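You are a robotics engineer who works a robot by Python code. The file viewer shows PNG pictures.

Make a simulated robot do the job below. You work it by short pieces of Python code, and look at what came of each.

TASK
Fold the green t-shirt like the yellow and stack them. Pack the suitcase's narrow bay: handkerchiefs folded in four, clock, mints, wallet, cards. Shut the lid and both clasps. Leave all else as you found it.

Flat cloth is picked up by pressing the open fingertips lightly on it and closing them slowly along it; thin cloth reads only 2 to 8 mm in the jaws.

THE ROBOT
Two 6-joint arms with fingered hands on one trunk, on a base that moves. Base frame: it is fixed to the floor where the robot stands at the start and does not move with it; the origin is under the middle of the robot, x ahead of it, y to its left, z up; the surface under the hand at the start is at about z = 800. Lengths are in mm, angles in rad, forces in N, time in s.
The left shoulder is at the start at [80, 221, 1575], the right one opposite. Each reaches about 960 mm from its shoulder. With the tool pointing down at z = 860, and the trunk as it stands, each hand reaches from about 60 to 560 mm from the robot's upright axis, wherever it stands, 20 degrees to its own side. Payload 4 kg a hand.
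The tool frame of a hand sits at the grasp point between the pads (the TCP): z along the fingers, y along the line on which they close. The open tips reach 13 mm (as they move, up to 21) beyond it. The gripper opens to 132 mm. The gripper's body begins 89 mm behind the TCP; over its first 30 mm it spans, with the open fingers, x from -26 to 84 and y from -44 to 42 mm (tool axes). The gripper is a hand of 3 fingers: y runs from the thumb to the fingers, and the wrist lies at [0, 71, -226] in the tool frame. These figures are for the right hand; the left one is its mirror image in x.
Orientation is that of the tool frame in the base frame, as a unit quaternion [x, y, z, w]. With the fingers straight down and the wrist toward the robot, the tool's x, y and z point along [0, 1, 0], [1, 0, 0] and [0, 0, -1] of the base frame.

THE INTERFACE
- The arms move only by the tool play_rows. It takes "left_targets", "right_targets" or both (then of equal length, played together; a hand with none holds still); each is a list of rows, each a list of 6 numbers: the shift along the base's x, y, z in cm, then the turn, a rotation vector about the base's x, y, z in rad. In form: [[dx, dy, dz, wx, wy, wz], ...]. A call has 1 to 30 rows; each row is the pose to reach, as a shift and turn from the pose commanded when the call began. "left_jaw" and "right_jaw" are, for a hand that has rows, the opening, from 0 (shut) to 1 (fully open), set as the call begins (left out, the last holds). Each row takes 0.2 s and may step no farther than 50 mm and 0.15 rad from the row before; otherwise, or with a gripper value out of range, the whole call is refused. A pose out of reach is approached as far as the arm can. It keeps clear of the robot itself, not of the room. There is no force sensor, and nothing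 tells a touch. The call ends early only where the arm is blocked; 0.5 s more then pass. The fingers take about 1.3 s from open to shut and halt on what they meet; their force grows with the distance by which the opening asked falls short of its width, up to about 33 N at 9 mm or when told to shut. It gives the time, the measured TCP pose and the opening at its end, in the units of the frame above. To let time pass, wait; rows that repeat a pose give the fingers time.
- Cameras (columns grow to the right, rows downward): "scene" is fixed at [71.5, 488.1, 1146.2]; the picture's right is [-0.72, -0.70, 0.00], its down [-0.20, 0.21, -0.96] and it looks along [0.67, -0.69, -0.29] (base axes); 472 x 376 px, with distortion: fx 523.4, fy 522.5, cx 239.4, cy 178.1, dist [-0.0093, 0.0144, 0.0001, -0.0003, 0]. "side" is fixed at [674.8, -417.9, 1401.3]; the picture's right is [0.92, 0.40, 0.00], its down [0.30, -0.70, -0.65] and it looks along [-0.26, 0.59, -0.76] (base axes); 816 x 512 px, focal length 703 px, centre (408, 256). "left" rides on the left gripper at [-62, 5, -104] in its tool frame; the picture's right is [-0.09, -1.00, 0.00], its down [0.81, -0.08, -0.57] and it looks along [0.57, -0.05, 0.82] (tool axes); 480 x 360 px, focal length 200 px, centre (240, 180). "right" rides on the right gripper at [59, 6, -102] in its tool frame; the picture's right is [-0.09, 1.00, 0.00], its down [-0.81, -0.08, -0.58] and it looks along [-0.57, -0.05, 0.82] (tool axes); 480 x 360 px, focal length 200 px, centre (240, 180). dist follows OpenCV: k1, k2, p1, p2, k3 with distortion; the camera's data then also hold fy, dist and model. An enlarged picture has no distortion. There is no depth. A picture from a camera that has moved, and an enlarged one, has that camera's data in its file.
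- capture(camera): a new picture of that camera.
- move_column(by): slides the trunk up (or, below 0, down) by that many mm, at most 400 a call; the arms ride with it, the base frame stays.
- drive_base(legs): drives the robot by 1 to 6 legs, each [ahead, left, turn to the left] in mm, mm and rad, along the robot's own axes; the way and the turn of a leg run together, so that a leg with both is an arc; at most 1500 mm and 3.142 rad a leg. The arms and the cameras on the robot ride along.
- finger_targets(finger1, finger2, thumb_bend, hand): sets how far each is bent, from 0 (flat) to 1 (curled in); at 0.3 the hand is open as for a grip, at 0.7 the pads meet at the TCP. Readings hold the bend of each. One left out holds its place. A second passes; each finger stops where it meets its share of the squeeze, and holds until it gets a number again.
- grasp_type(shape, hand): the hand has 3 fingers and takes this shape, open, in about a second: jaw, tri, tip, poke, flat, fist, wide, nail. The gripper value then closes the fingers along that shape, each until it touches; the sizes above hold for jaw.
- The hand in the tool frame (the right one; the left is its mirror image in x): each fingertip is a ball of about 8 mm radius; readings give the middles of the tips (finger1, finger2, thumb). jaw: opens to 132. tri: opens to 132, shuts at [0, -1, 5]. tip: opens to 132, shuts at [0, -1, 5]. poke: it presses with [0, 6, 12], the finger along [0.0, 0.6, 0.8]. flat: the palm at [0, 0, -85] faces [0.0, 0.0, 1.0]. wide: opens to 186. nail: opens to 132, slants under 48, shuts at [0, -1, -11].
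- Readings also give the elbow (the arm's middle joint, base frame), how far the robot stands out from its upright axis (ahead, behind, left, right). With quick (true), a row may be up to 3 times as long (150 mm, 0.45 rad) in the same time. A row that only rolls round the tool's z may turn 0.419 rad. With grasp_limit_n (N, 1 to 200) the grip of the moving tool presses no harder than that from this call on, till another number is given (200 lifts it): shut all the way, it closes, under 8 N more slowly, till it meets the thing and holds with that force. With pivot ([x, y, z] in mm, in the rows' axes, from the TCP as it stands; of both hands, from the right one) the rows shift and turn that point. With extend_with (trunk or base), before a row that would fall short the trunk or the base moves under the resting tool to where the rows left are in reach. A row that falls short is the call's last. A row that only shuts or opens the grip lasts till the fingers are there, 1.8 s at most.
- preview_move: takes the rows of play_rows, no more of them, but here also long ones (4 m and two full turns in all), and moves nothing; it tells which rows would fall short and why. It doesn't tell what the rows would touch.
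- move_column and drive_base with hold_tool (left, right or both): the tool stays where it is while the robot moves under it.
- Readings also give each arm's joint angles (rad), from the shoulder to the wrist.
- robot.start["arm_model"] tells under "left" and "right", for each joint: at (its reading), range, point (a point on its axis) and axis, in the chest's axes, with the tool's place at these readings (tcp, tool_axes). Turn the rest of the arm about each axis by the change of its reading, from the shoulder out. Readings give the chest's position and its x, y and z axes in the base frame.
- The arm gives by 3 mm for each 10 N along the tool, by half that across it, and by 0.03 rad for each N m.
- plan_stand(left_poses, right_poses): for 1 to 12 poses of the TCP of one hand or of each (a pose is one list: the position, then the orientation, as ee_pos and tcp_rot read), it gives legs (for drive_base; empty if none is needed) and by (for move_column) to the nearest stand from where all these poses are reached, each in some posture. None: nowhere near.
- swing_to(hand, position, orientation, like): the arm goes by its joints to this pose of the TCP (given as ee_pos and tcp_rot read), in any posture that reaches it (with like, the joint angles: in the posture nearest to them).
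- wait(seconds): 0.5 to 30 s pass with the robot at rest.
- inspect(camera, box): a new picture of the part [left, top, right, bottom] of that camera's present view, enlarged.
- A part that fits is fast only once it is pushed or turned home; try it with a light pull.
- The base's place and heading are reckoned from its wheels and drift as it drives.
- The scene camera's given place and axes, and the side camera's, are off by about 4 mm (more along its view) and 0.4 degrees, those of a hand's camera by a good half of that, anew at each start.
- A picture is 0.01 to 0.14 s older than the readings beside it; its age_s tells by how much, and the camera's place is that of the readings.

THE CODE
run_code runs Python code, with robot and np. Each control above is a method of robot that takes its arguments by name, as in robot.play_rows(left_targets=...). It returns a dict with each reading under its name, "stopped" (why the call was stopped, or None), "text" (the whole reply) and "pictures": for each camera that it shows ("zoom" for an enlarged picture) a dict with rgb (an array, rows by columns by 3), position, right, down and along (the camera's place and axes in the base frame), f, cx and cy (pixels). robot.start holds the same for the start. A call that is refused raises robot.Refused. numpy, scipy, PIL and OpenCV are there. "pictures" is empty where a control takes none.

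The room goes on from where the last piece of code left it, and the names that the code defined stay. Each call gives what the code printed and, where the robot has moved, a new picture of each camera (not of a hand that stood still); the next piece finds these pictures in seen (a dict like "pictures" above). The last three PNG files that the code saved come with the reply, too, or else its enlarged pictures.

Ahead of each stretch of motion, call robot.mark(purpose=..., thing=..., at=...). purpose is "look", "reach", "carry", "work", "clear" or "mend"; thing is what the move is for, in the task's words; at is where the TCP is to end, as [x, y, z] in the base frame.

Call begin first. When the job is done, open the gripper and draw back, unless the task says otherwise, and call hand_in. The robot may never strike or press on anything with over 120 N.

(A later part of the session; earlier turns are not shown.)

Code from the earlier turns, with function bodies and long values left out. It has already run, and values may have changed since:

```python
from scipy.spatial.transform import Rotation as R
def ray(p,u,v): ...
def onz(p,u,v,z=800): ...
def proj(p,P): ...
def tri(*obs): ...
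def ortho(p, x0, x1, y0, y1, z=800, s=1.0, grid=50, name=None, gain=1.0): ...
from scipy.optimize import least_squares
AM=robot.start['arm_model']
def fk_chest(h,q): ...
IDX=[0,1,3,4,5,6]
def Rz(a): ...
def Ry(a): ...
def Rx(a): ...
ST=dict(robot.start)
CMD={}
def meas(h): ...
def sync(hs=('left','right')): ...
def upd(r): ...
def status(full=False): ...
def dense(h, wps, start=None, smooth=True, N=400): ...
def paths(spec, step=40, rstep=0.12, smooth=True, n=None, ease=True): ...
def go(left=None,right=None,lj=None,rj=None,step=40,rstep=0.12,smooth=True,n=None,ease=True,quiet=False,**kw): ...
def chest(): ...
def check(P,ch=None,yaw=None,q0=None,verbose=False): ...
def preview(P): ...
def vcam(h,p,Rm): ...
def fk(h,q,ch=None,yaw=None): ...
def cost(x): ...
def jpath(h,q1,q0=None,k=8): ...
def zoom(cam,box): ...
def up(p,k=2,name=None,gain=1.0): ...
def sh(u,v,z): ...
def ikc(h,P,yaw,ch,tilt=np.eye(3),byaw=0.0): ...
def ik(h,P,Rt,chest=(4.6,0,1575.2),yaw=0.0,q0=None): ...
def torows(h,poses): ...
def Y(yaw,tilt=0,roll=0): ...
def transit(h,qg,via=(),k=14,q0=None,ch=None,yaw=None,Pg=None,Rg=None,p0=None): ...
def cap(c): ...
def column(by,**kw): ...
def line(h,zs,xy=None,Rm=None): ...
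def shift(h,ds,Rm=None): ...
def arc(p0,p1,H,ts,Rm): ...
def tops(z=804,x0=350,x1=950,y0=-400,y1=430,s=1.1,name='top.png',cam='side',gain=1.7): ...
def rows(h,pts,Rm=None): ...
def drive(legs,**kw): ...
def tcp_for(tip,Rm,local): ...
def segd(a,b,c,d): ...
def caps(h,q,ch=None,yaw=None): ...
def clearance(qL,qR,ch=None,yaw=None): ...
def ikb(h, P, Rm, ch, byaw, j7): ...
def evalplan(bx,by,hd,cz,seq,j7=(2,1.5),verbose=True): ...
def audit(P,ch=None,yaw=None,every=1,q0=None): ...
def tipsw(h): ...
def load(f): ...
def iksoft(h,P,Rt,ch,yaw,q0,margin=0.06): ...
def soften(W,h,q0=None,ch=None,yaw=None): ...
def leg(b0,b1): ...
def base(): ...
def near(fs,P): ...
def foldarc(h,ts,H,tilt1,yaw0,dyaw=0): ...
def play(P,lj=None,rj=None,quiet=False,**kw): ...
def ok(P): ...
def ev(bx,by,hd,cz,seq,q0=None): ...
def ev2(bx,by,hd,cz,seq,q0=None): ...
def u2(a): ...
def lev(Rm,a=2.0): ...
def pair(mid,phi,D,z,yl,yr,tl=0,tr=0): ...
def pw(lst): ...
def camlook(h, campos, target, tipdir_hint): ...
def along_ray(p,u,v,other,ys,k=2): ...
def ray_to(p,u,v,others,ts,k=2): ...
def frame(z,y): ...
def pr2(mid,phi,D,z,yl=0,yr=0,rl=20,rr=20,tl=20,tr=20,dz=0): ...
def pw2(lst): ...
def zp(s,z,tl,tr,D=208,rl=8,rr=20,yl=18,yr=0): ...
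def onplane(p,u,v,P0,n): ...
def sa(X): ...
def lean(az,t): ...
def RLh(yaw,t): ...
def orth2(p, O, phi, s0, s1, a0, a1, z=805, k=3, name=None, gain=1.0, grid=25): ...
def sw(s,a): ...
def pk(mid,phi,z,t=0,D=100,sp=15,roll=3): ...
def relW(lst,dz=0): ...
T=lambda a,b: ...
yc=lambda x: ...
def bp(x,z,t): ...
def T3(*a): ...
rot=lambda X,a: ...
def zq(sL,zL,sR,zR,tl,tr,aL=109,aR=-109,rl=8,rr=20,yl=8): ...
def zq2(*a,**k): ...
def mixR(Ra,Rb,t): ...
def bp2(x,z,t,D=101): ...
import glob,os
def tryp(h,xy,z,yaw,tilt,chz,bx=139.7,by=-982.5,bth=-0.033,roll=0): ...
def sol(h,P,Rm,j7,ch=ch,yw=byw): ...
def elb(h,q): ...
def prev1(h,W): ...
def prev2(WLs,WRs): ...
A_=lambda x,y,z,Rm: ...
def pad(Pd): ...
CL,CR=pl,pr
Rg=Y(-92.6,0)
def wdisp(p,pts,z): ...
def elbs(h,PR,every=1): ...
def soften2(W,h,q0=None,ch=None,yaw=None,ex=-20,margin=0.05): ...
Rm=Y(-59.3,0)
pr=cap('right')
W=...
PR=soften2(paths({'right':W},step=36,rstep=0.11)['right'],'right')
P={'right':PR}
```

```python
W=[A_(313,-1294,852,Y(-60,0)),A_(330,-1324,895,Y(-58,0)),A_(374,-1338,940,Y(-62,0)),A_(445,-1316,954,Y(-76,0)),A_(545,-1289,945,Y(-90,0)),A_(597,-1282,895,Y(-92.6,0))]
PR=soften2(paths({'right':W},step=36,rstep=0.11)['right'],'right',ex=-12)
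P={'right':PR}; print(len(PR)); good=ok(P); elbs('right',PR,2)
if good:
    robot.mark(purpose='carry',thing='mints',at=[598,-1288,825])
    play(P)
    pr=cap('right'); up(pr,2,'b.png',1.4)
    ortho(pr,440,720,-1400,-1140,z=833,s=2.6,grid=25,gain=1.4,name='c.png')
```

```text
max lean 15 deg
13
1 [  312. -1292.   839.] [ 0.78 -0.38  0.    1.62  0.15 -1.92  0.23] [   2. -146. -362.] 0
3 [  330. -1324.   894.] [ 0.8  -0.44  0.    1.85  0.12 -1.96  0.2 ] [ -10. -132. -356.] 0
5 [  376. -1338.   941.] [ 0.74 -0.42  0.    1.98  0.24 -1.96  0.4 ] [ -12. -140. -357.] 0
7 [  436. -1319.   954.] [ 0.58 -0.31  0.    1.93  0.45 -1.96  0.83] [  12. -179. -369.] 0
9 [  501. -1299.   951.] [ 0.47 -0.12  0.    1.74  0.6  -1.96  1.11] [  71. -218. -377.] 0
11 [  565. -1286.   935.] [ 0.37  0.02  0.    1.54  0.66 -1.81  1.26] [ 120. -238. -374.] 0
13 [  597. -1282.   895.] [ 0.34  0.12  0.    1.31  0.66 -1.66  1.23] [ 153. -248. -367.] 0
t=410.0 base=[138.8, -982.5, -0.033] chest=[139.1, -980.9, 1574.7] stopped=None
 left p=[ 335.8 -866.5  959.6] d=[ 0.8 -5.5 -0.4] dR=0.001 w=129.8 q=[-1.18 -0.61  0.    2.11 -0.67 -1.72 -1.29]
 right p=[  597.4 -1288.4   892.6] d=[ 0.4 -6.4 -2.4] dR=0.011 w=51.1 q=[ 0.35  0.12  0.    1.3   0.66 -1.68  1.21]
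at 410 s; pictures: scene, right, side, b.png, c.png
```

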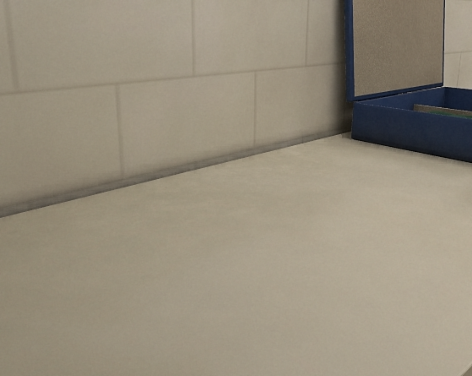

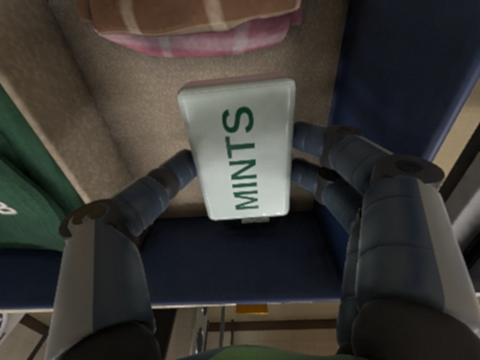

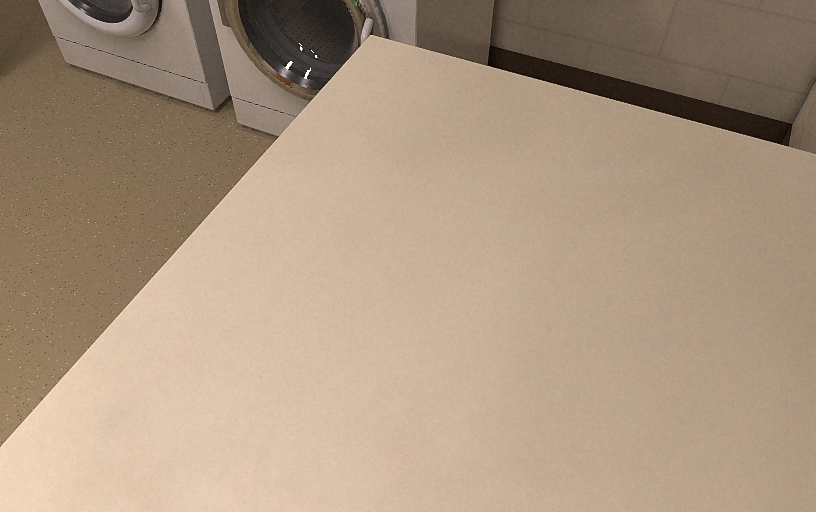

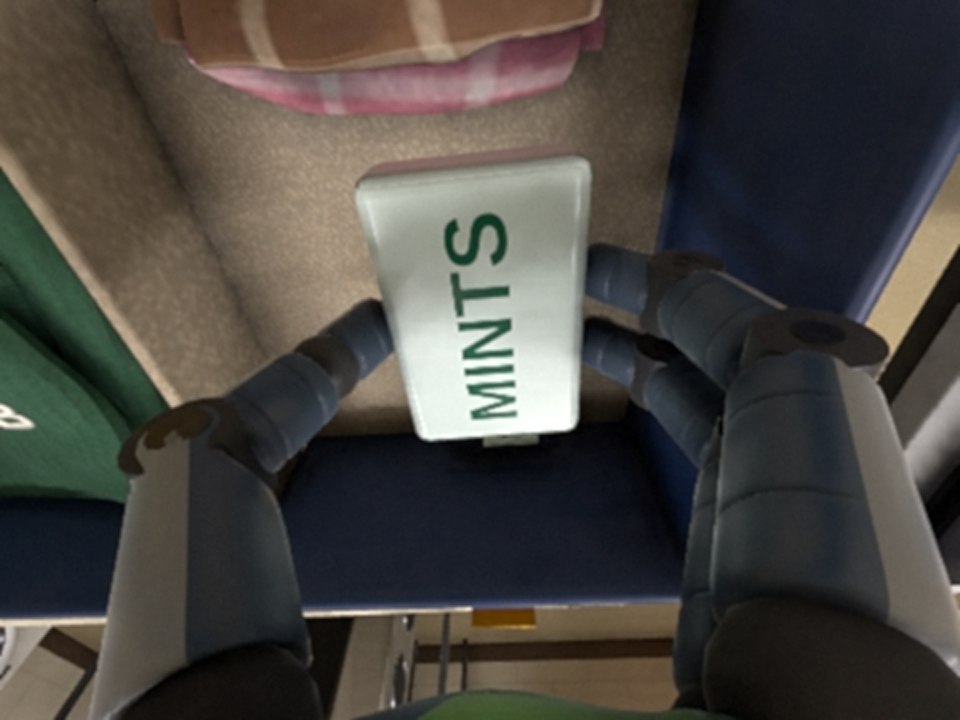

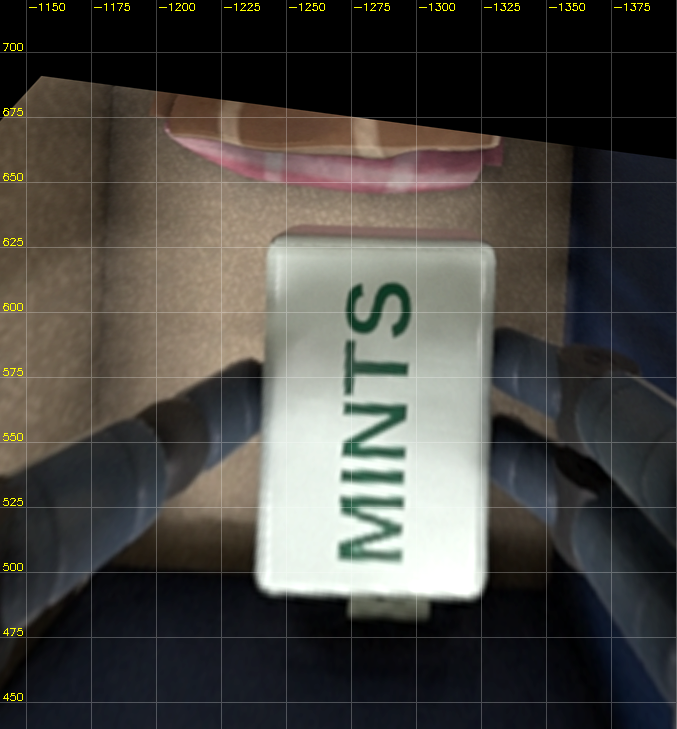

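```python
P=paths({'right':[A_(597.5,-1282.5,855,Rg),A_(597.5,-1282.5,826,Rg)]},step=20,rstep=0.1)
assert ok(P); play(P)
robot.mark(purpose='clear',thing='mints',at=[598,-1288,940])
play({'right':[CMD['right']]},rj=0.49)
pr=cap('right'); up(pr,2,'b.png',1.5)
tabP=np.array([[930,-1100,1325.]])
hits=[]
for f in sorted(glob.glob('pics/*.png')):
    try: p=load(f)
    except Exception as e: continue
    uv,zc=proj(p,tabP); H,W_=p['rgb'].shape[:2]
    if zc[0]>1 and 0<uv[0,0]<W_ and 0<uv[0,1]<H: hits.append((f,np.round(uv[0]).tolist(),round(float(zc[0])),round(float(p['f']/zc[0]),2)))
print(hits)
```

```text
t=411.5 base=[138.8, -982.5, -0.033] chest=[139.1, -980.8, 1574.8] stopped=None
 left p=[ 335.6 -866.4  959.7] d=[ 0.6 -5.4 -0.3] dR=0.002 w=129.8 q=[-1.19 -0.61  0.    2.11 -0.67 -1.72 -1.29]
 right p=[  597.1 -1288.7   824.8] d=[-0.4 -6.2 -1.2] dR=0.012 w=51.1 q=[ 0.36  0.2   0.    0.98  0.65 -1.49  1.06]
t=412.7 base=[138.8, -982.5, -0.033] chest=[139.0, -980.9, 1574.7] stopped=None
 left p=[ 335.6 -866.5  959.7] d=[ 0.6 -5.5 -0.3] dR=0.002 w=129.8 q=[-1.18 -0.61  0.    2.11 -0.67 -1.72 -1.29]
 right p=[  596.9 -1288.8   824.3] d=[-0.6 -6.3 -1.7] dR=0.011 w=63.7 q=[ 0.36  0.2   0.    0.98  0.65 -1.49  1.06]
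[('pics/011_right.png', [428.0, 210.0], 473, 0.42), ('pics/167_right.png', [352.0, 77.0], 310, 0.65), ('pics/171_right.png', [351.0, 78.0], 310, 0.65)]
at 413 s; pictures: scene, right, side, b.png
```

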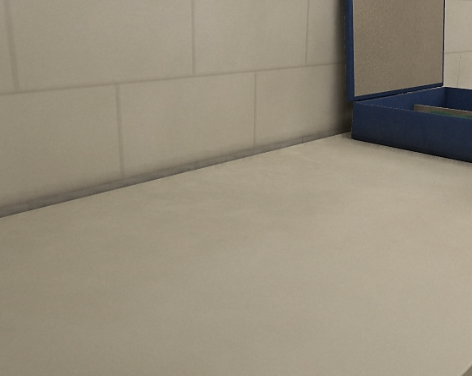

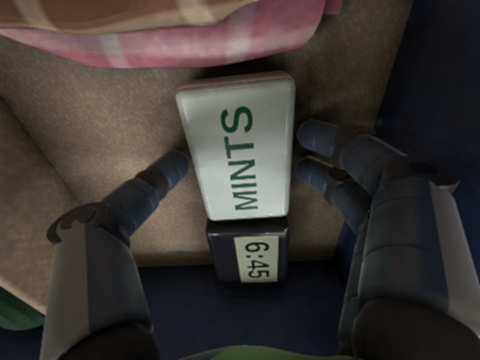

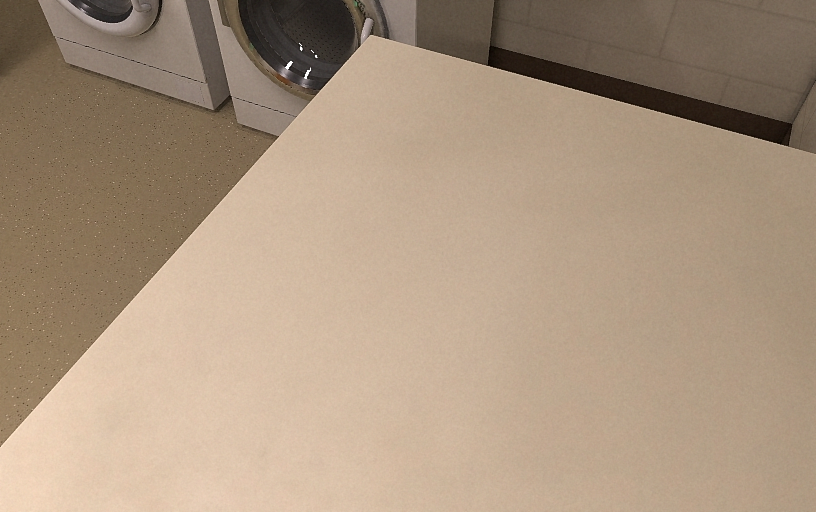

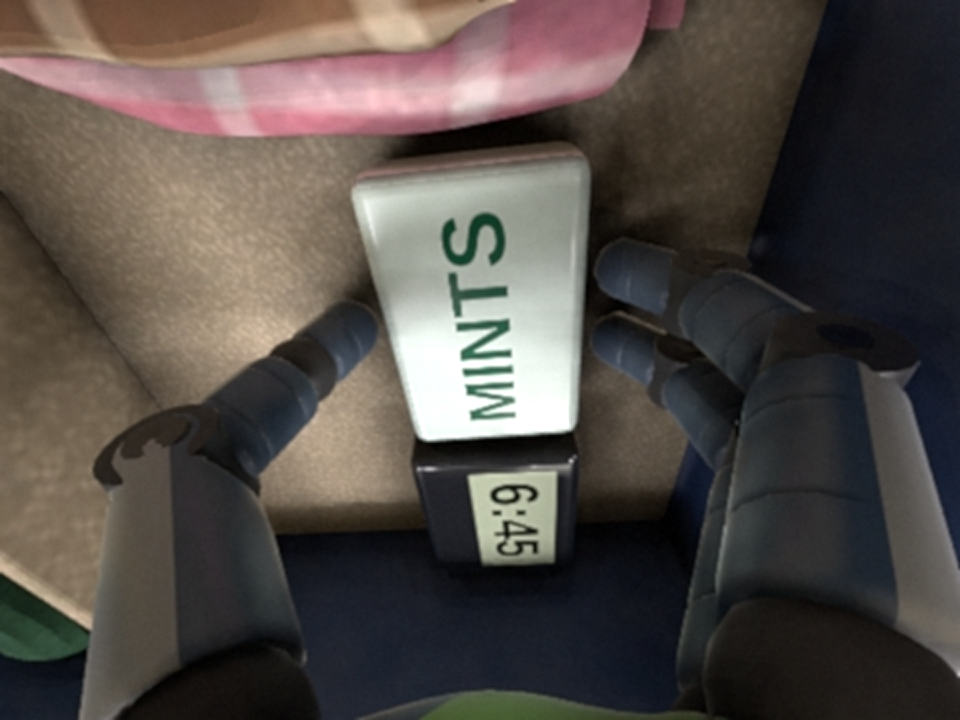

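```python
p11=load('pics/011_right.png'); p167=load('pics/167_right.png')
up(p11,2,'a.png',1.3); up(p167,2,'b.png',1.3)
print(np.round(p11['position']),np.round(p167['position']))
```

```text
[ 433. -678. 1318.] [  548. -1030.  1334.]
at 413 s; pictures: a.png, b.png
```

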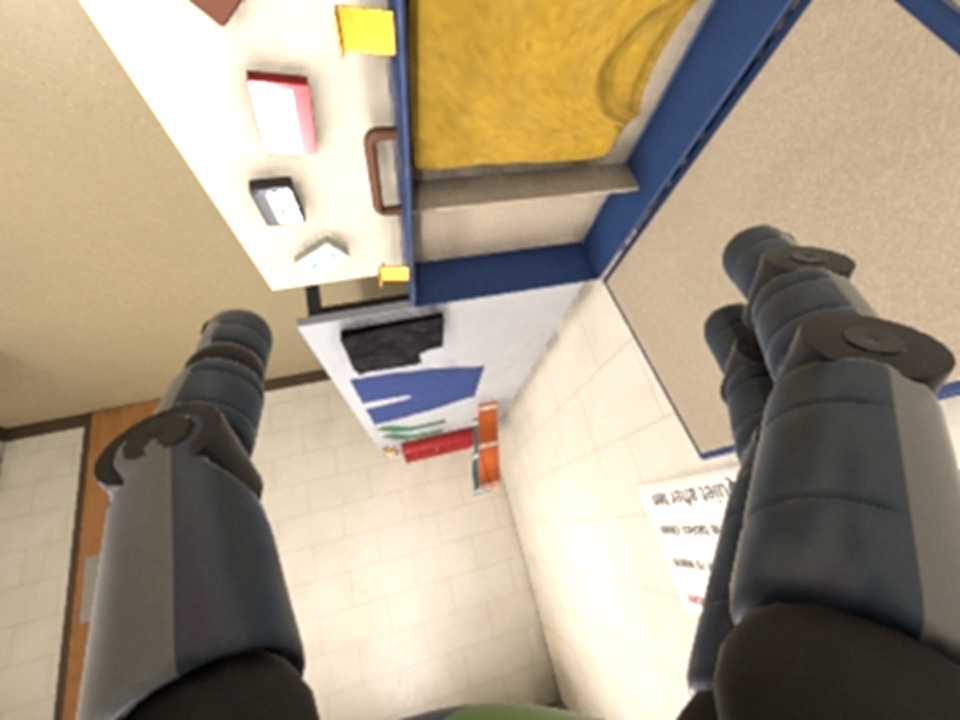

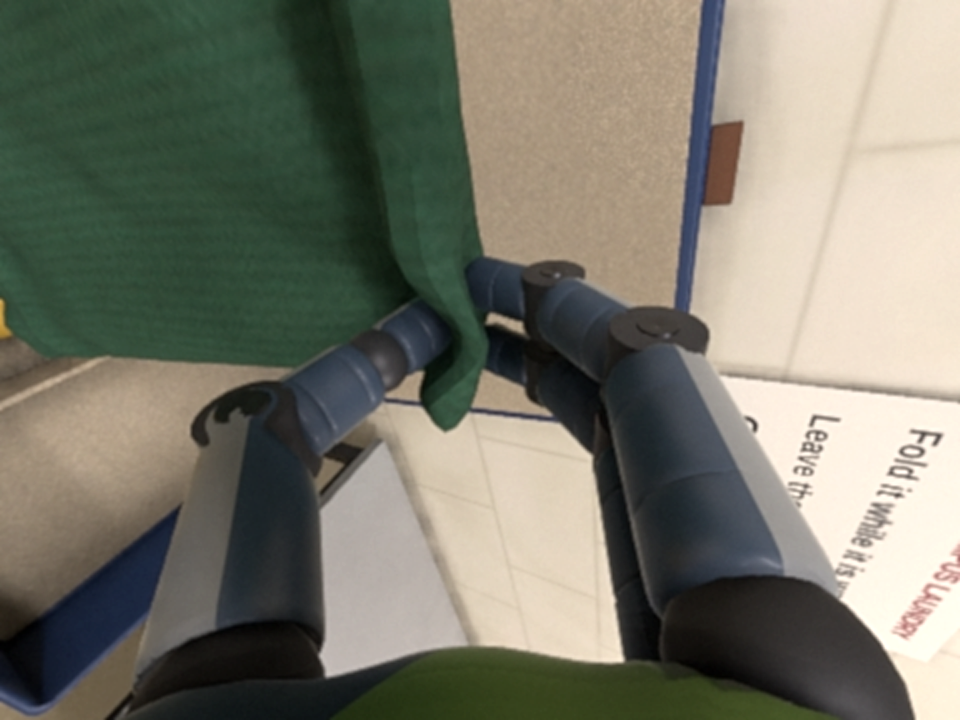

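```python
for X in (925,935,945):
    print(X,[np.round(onplane(p167,u/2,v/2,np.array([X,-1100,1320.]),np.array([0.99,-0.045,-0.12]))).tolist() for u,v in [(712,125),(743,121),(731,204),(701,206)]]) if True else None
```

```text
925 [[927.0, -1080.0, 1329.0], [929.0, -1080.0, 1348.0], [927.0, -1138.0, 1348.0], [924.0, -1137.0, 1327.0]]
935 [[937.0, -1081.0, 1329.0], [939.0, -1082.0, 1348.0], [937.0, -1140.0, 1349.0], [934.0, -1140.0, 1327.0]]
945 [[947.0, -1082.0, 1328.0], [949.0, -1083.0, 1349.0], [947.0, -1143.0, 1349.0], [944.0, -1143.0, 1327.0]]
at 413 s; pictures: none, as the robot has not moved
```

```python
LH=np.array([884,-1108,912.]); Rs=Rz(-2.6); Ltab=(429,8)
def lidf(th):
    t=np.radians(th); return Rs@np.array([-np.cos(t),0,np.sin(t)]),Rs@np.array([np.sin(t),0,np.cos(t)]),Rs@np.array([0,1,0.])
def lidpose(th,al,be,fam,side=1,r=None,n=None):
    # al: hand leans to the outer side of the lid (deg; + = wrist on the outer side), be: approach from the side, fam +1 fingers outside
    er,en,ey=lidf(th); a=np.radians(al); b=np.radians(be)
    r=Ltab[0] if r is None else r; n=Ltab[1] if n is None else n
    u=er*np.cos(a)+en*np.sin(a); v=en*np.cos(a)-er*np.sin(a)
    return LH+r*er+n*en,frame(-np.cos(b)*u+side*np.sin(b)*ey,fam*v)
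def arccheck(h,a0,a1,b0,b1,fam,side,chz,bx=139,by=-981,j7s=(0,),verbose=False):
    chh=np.array([bx,by,chz]); best=None
    m=AM[h]; lo=np.array([r[0] for r in m['range']]); hi=np.array([r[1] for r in m['range']])
    ths=np.linspace(96,0,17)
    for j7 in j7s:
        P0,R0_=lidpose(96,a0,b0,fam,side); q,e=ikb(h,P0,R0_,chh,-0.033,j7)
        if e>1: continue
        mg=9; dq=0; em=0; eb=-99; wall=0; j6=9
        for th in ths:
            s=1-th/96; Pp,Rp=lidpose(th,a0+(a1-a0)*s,b0+(b1-b0)*s,fam,side)
            q1,e=ik(h,Pp,Rp,chh,-0.033,q); dq=max(dq,np.abs(q1-q).max()); q=q1; em=max(em,e)
            if e>1: break
            d=np.minimum(q-lo,hi-q); d[2]=9; d[3]=min(q[3]-0.3,hi[3]-q[3]); mg=min(mg,d.min()); j6=min(j6,abs(q[5]))
            el=fk_chest(h,q)[2][3]; eb=max(eb,min(-15-el[0],205-abs(el[1])))
            wall=max(wall,max(max(a[0],b[0])+r_ for n_,a,b,r_ in caps(h,q,chh,-0.033) if n_ in('wrist','neck','cam')))
            if verbose: print(round(th),np.round(Pp),np.round(q,2),np.round(el))
        if em<1:
            res=(round(mg,2),round(dq,2),round(eb),round(wall),round(j6,2))
            if best is None or res[0]>best[0]: best=res
    return best
import time; t0=time.time()
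for h,side in (('right',1),('left',-1)):
    for fam,a0,a1 in ((1,-30,10),(1,-30,30),(-1,-20,30)):
        for b0,b1 in ((0,0),(25,25),(0,35),(45,45)):
            print(h,fam,a0,a1,b0,b1,[arccheck(h,a0,a1,b0,b1,fam,side,chz,j7s=(0,) if fam==1 else (2.5,-2.5)) for chz in (1575,1480)])
    print(time.time()-t0)
```

```text
right 1 -30 10 0 0 [None, None]
right 1 -30 10 25 25 [None, None]
right 1 -30 10 0 35 [None, None]
right 1 -30 10 45 45 [None, None]
right 1 -30 30 0 0 [None, None]
right 1 -30 30 25 25 [None, None]
right 1 -30 30 0 35 [None, None]
right 1 -30 30 45 45 [None, None]
right -1 -20 30 0 0 [(np.float64(0.03), np.float64(0.31), -50, 957, np.float64(0.88)), None]
right -1 -20 30 25 25 [None, None]
right -1 -20 30 0 35 [(np.float64(0.0), np.float64(0.3), -5, 957, np.float64(0.0)), None]
right -1 -20 30 45 45 [None, None]
3.8529107570648193
left 1 -30 10 0 0 [None, None]
left 1 -30 10 25 25 [None, None]
left 1 -30 10 0 35 [None, None]
left 1 -30 10 45 45 [None, None]
left 1 -30 30 0 0 [None, None]
left 1 -30 30 25 25 [None, None]
left 1 -30 30 0 35 [None, None]
left 1 -30 30 45 45 [None, None]
left -1 -20 30 0 0 [(np.float64(0.31), np.float64(0.34), -87, 957, np.float64(1.12)), (np.float64(0.21), np.float64(0.35), -88, 957, np.float64(1.24))]
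left -1 -20 30 25 25 [(np.float64(0.31), np.float64(0.29), -66, 962, np.float64(0.76)), (np.float64(0.15), np.float64(0.28), -71, 962, np.float64(0.88))]
left -1 -20 30 0 35 [(np.float64(0.32), np.float64(0.36), -73, 957, np.float64(0.81)), (np.float64(0.17), np.float64(0.37), -77, 957, np.float64(0.86))]
left -1 -20 30 45 45 [(np.float64(0.24), np.float64(0.94), -63, 969, np.float64(0.21)), (np.float64(0.15), np.float64(0.69), -62, 969, np.float64(0.33))]
7.290407657623291
at 413 s; pictures: none, as the robot has not moved
```

```python
RW=Y(-140.5,0)
PL=paths({'left':[A_(332,-856.5,900,RW),A_(332,-856.5,850,RW)]},step=14,rstep=0.1)['left']
WR=[A_(597.5,-1282.5,870,Rg),A_(598,-1290,945,Y(-92.6,2)),A_(606,-1370,1015,Y(-88,14)),A_(615,-1475,1050,Y(-80,28))]
PR=soften2(paths({'right':WR},step=38,rstep=0.12)['right'],'right',ex=-12)
P=pad({'left':PL,'right':PR}); print(len(PL),len(PR)); good=ok(P); elbs('right',PR,2)
if good:
    robot.mark(purpose='reach',thing='wallet',at=[332,-861,817])
    play(P,lj=0.9)
    pl=cap('left'); up(pl,2,'a.png',2.0); WL2=pl
    ortho(pl,230,430,-960,-760,z=818,s=3,grid=25,gain=2.0,name='c.png')
```

```text
max lean 5 deg
9 10
1 [  598. -1282.   848.] [ 0.34  0.16  0.    1.11  0.65 -1.54  1.13] [ 169. -253. -363.] 0
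3 [  598. -1286.   923.] [ 0.35  0.09  0.    1.43  0.67 -1.72  1.26] [ 143. -245. -370.] 0
5 [  601. -1322.   986.] [ 0.45  0.07  0.    1.63  0.7  -1.87  1.2 ] [ 133. -248. -371.] 0
7 [  607. -1386.  1023.] [ 0.61  0.11  0.    1.67  0.74 -1.96  1.  ] [ 140. -265. -368.] 0
9 [  614. -1457.  1047.] [ 0.76  0.15  0.    1.65  0.75 -1.96  0.74] [ 144. -285. -365.] 0
t=416.2 base=[138.8, -982.5, -0.033] chest=[138.7, -981.5, 1574.7] stopped=None
 left p=[ 332.2 -861.6  849.9] d=[ 0.2 -5.1 -0.1] dR=0.004 w=119.3 q=[-1.19 -0.52  0.    1.74 -0.65 -1.5  -1.09]
 right p=[  614.8 -1480.8  1048.5] d=[-0.2 -5.8 -1.5] dR=0.005 w=63.7 q=[ 0.81  0.18  0.    1.62  0.76 -1.97  0.65]
at 416 s; pictures: scene, right, left, side, a.png, c.png
```

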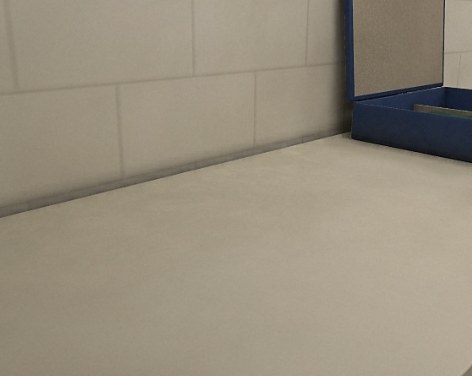

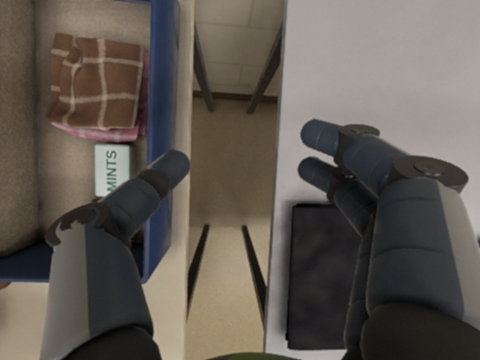

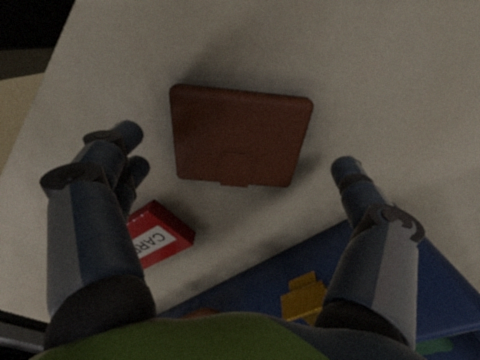

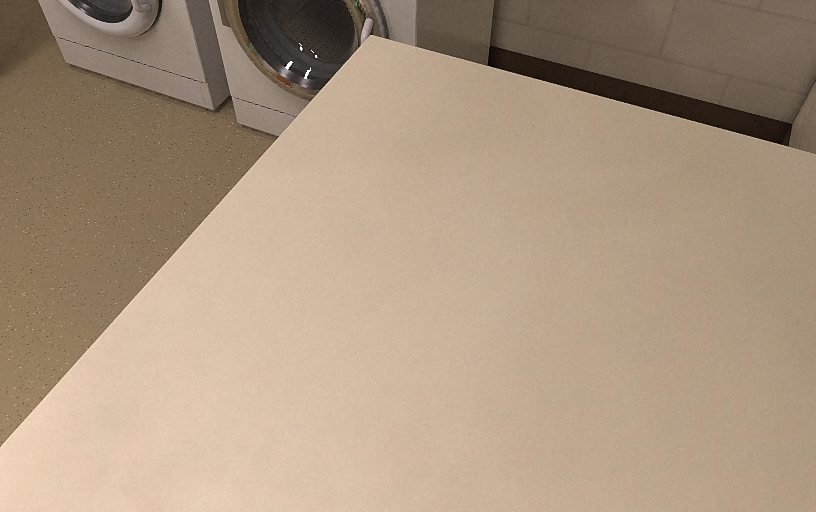

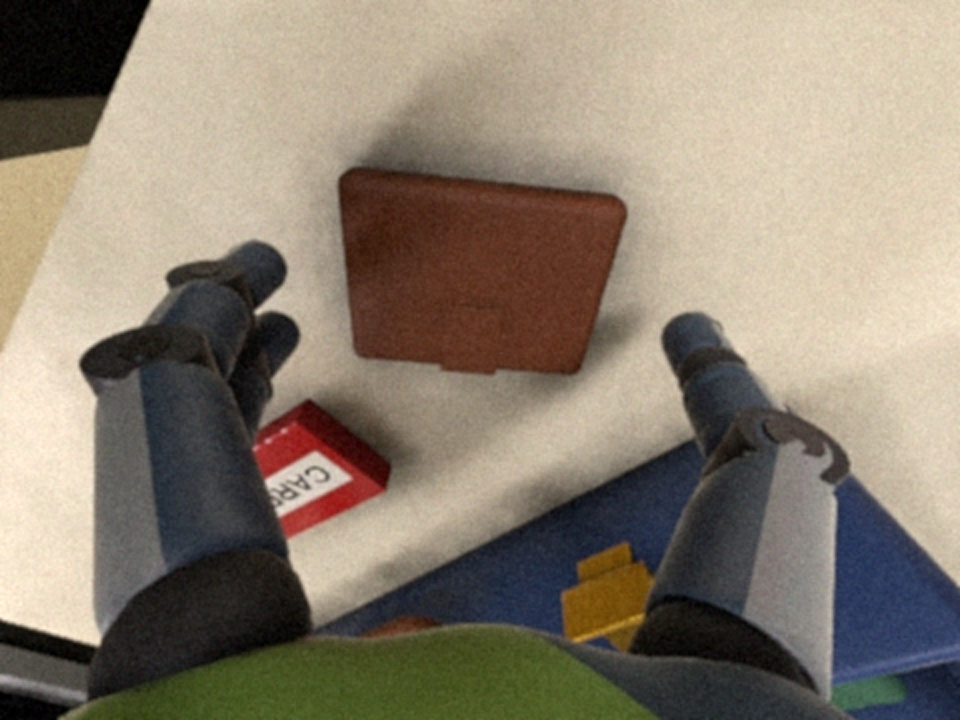

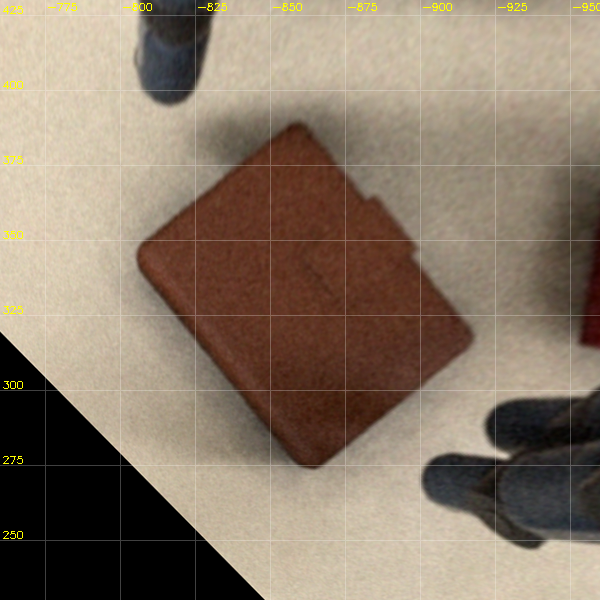

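```python
P=paths({'left':[A_(332,-856.3,816.8,RW)]},step=15,rstep=0.08)
assert ok(P); play(P,quiet=True)
play({'left':[CMD['left']]},lj=0,grasp_limit_n=15)
pl=cap('left'); up(pl,2,'a.png',2.0)
RB=Y(177.4,0)
W=[A_(332,-857,870,RW),A_(338,-880,935,Y(-148,0)),A_(420,-1020,965,Y(-165,0)),A_(520,-1160,962,Y(-179,0)),A_(566,-1204.5,945,RB)]
PL=soften2(paths({'left':W},step=40,rstep=0.11)['left'],'left',ex=-12)
P={'left':PL}; print(len(PL)); good=ok(P); elbs('left',PL,2); audit(P,every=4)
```

```text
t=419.0 base=[138.8, -982.5, -0.033] chest=[138.8, -981.6, 1574.7] stopped=None
 left p=[ 332.4 -861.5  817.3] d=[ 0.4 -5.2  0.5] dR=0.004 w=95.5 q=[-1.18 -0.48  0.    1.61 -0.66 -1.43 -1.04]
 right p=[  614.8 -1480.9  1048.4] d=[-0.2 -5.9 -1.6] dR=0.005 w=63.7 q=[ 0.81  0.18  0.    1.62  0.76 -1.97  0.65]
15
1 [ 332. -856.  839.] [-1.16 -0.52  0.    1.7  -0.66 -1.46 -1.09] [  15.  361. -344.] 0
3 [ 334. -867.  913.] [-1.18 -0.58  0.    1.96 -0.67 -1.58 -1.25] [  10.  382. -334.] 0
5 [ 358. -920.  952.] [-1.17 -0.48  0.    2.02 -0.69 -1.61 -1.49] [  22.  349. -350.] 0
7 [ 397. -984.  963.] [-1.12 -0.31  0.    1.94 -0.69 -1.56 -1.67] [  43.  291. -369.] 0
9 [  437. -1047.   965.] [-1.08 -0.13  0.    1.79 -0.67 -1.49 -1.81] [  71.  231. -376.] 0
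11 [  480. -1109.   964.] [-1.05  0.05  0.    1.59 -0.65 -1.39 -1.91] [ 104.  172. -372.] 0
13 [  527. -1167.   961.] [-1.02  0.24  0.    1.35 -0.63 -1.26 -1.99] [ 142.  115. -355.] 0
15 [  566. -1204.   945.] [-0.98  0.4   0.    1.07 -0.63 -1.11 -1.99] [ 176.   71. -330.] 0
0  l [ 332. -856.  839.] z[ 0. -0. -1.] e0 dq0.09 low869 | (283, 'wrist-upper')
4  l [ 358. -920.  952.] z[ 0. -0. -1.] e0 dq0.12 low982 | (207, 'wrist-upper')
8  l [  437. -1047.   965.] z[ 0. -0. -1.] e0 dq0.09 low995 | (108, 'wrist-upper')
12  l [  527. -1167.   961.] z[ 0. -0. -1.] e0 dq0.13 low991 | (79, 'wrist-upper')
14  l [  566. -1204.   945.] z[ 0. -0. -1.] e0 dq0.10 low975 | (100, 'wrist-fore')
at 419 s; pictures: scene, left, side, a.png
```

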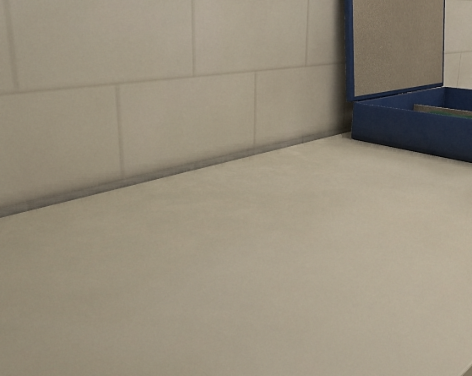

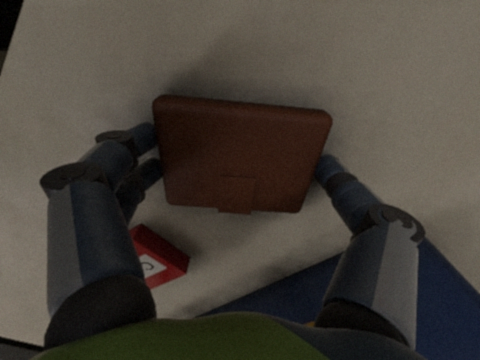

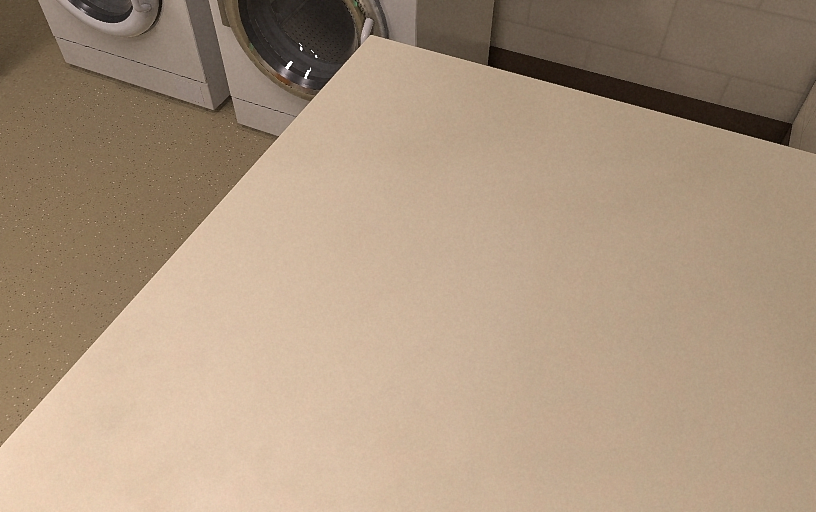

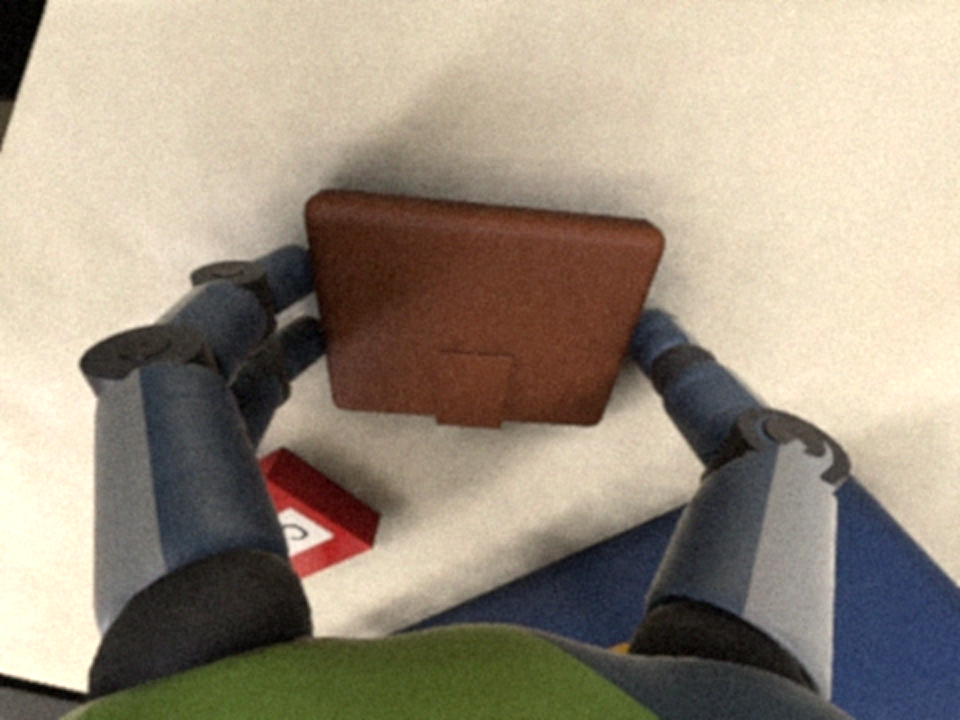

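```python
assert good
robot.mark(purpose='carry',thing='wallet',at=[566,-1210,825])
play(P)
column(-55)
pl=cap('left'); up(pl,2,'a.png',2.4); pr=cap('right'); up(pr,2,'b.png',1.3)
ortho(pl,440,720,-1400,-1120,z=815,s=2.6,grid=25,gain=2.4,name='c.png')
```

```text
t=422.7 base=[138.8, -982.5, -0.033] chest=[139.8, -983.4, 1574.7] stopped=None
 left p=[  565.8 -1209.7   944.6] d=[-0.2 -5.2 -0.4] dR=0.005 w=94.5 q=[-1.    0.4   0.    1.07 -0.64 -1.12 -1.97]
 right p=[  614.4 -1481.   1048.4] d=[-0.6 -6.  -1.6] dR=0.005 w=63.7 q=[ 0.81  0.18  0.    1.62  0.76 -1.97  0.65]
t=424.0 base=[138.8, -982.5, -0.033] chest=[140.0, -983.5, 1519.9] stopped=None
 left p=[  565.9 -1209.9   890.5] d=[-0.1 -5.4  0.3] dR=0.006 w=94.5 q=[-1.    0.4   0.    1.07 -0.64 -1.12 -1.97]
 right p=[  614.8 -1481.5   993.3] d=[-0.2 -6.5 -1.9] dR=0.004 w=63.7 q=[ 0.81  0.18  0.    1.62  0.76 -1.97  0.65]
at 424 s; pictures: scene, right, left, side, a.png, b.png, c.png
```

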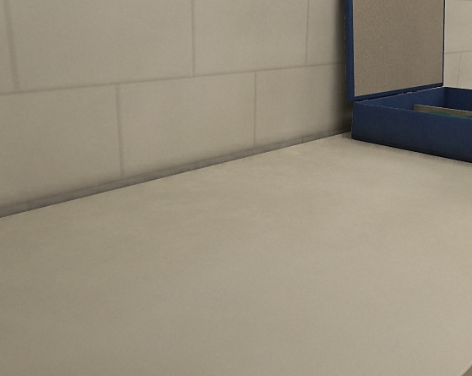

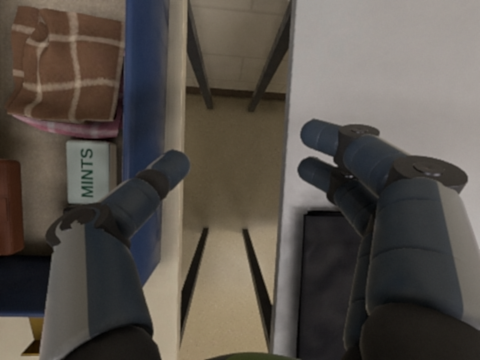

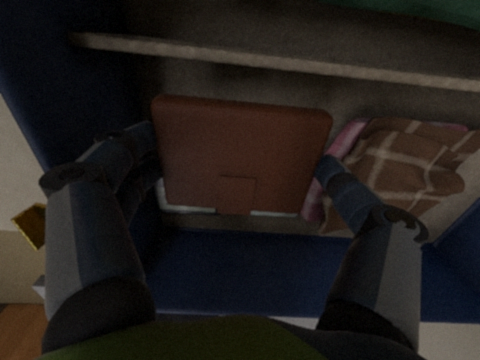

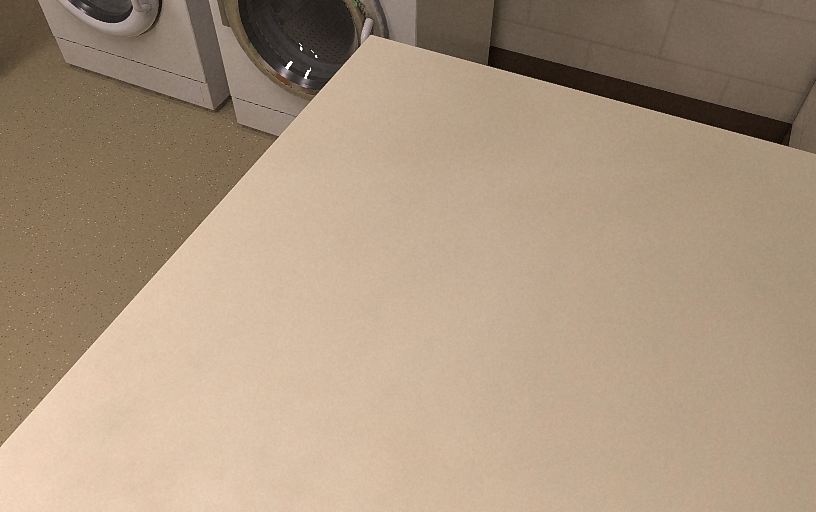

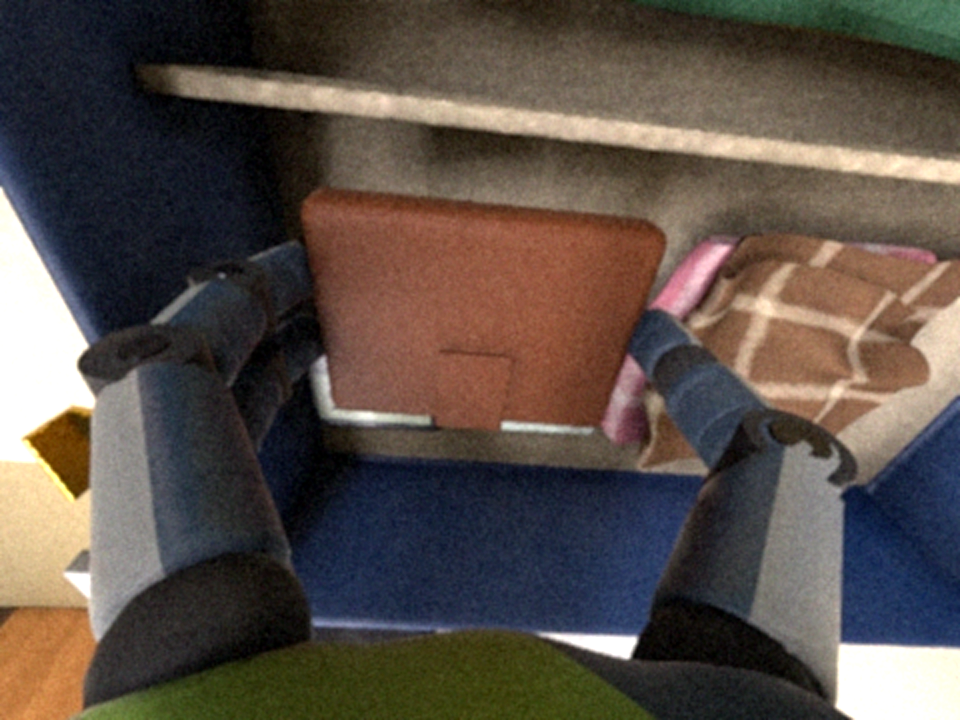

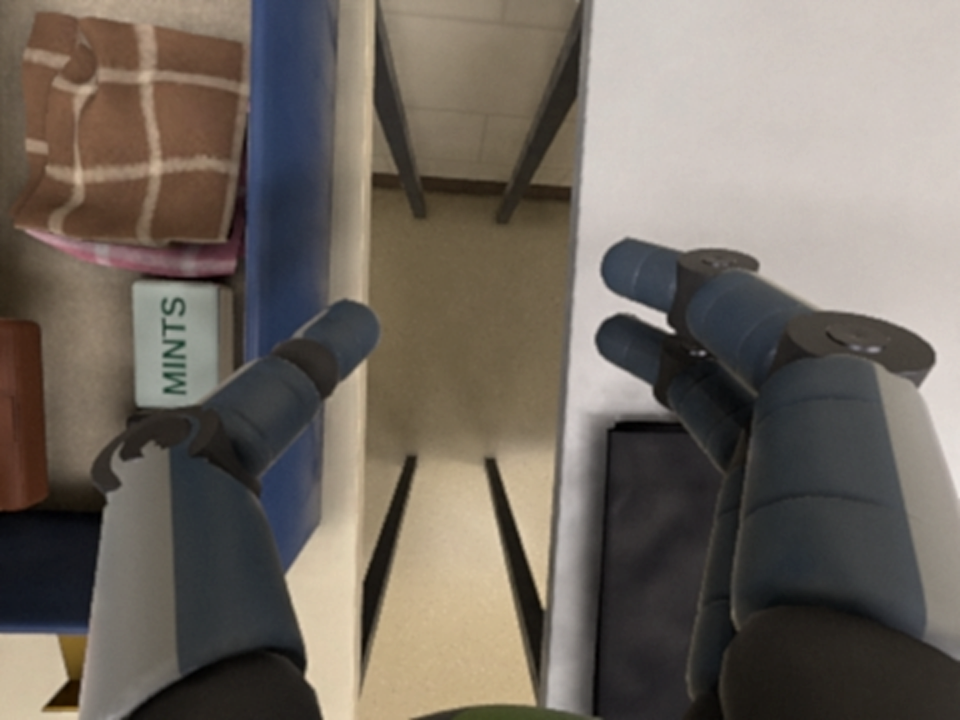

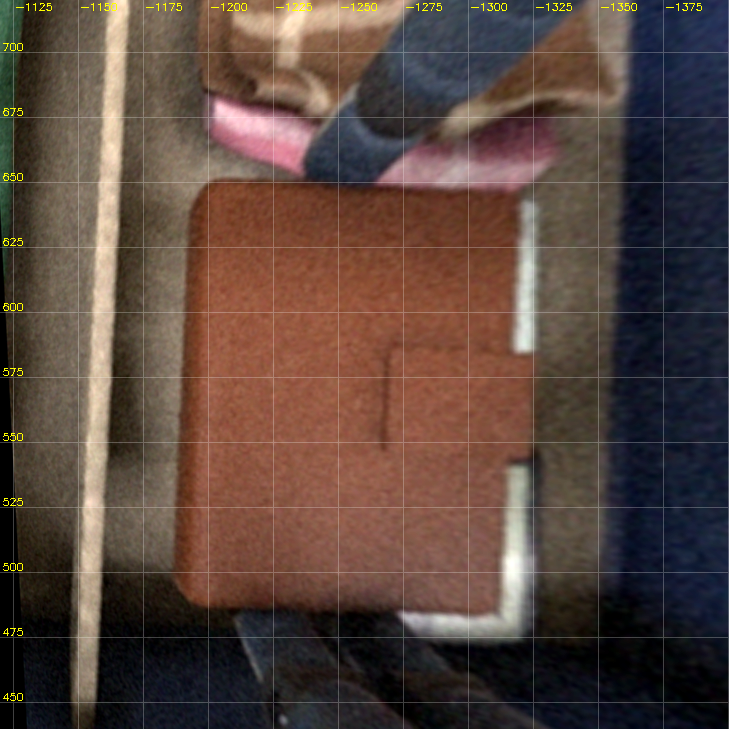

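```python
P=paths({'left':[A_(566,-1203.5,850,RB),A_(566,-1203.5,824.3,RB)]},step=20,rstep=0.1)
assert ok(P); play(P)
pl=cap('left'); up(pl,2,'a.png',2.6)
robot.mark(purpose='clear',thing='wallet',at=[566,-1209,945])
play({'left':[CMD['left']]},lj=0.81)
pl=cap('left'); up(pl,2,'b.png',2.6)
print('cards',[np.round(onz(CL,u/2,v/2,z)).tolist() for u,v,z in [(358,303,820),(277,367,820),(336,415,820),(411,362,820),(364,298,800),(419,354,800)]])
print(T3((CL,358,303),(WL2,298,411)),T3((CL,411,362),(WL2,381,490)))
```

```text
t=425.5 base=[138.8, -982.5, -0.033] chest=[139.6, -983.3, 1520.0] stopped=None
 left p=[  565.8 -1208.8   825.3] d=[-0.2 -5.3  1. ] dR=0.004 w=94.5 q=[-0.99  0.49  0.    0.72 -0.74 -0.92 -1.78]
 right p=[  614.6 -1481.2   992.8] d=[-0.4 -6.2 -2.4] dR=0.005 w=63.7 q=[ 0.81  0.18  0.    1.62  0.76 -1.97  0.65]
t=426.6 base=[138.8, -982.5, -0.033] chest=[139.7, -983.5, 1519.9] stopped=None
 left p=[  565.4 -1208.7   823.9] d=[-0.6 -5.2 -0.4] dR=0.004 w=105.7 q=[-0.99  0.49  0.    0.72 -0.74 -0.92 -1.78]
 right p=[  614.5 -1481.3   993.3] d=[-0.5 -6.3 -1.9] dR=0.005 w=63.7 q=[ 0.81  0.18  0.    1.62  0.76 -1.97  0.65]
cards [[318.0, -967.0, 820.0], [303.0, -1055.0, 820.0], [362.0, -1067.0, 820.0], [374.0, -981.0, 820.0], [321.0, -972.0, 800.0], [381.0, -984.0, 800.0]]
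(array([ 318.6, -974.1,  807.8]), [0.3, 0.3]) (array([ 374.9, -979.5,  821.4]), [1.3, 1.3])
at 427 s; pictures: scene, left, side, a.png, b.png
```

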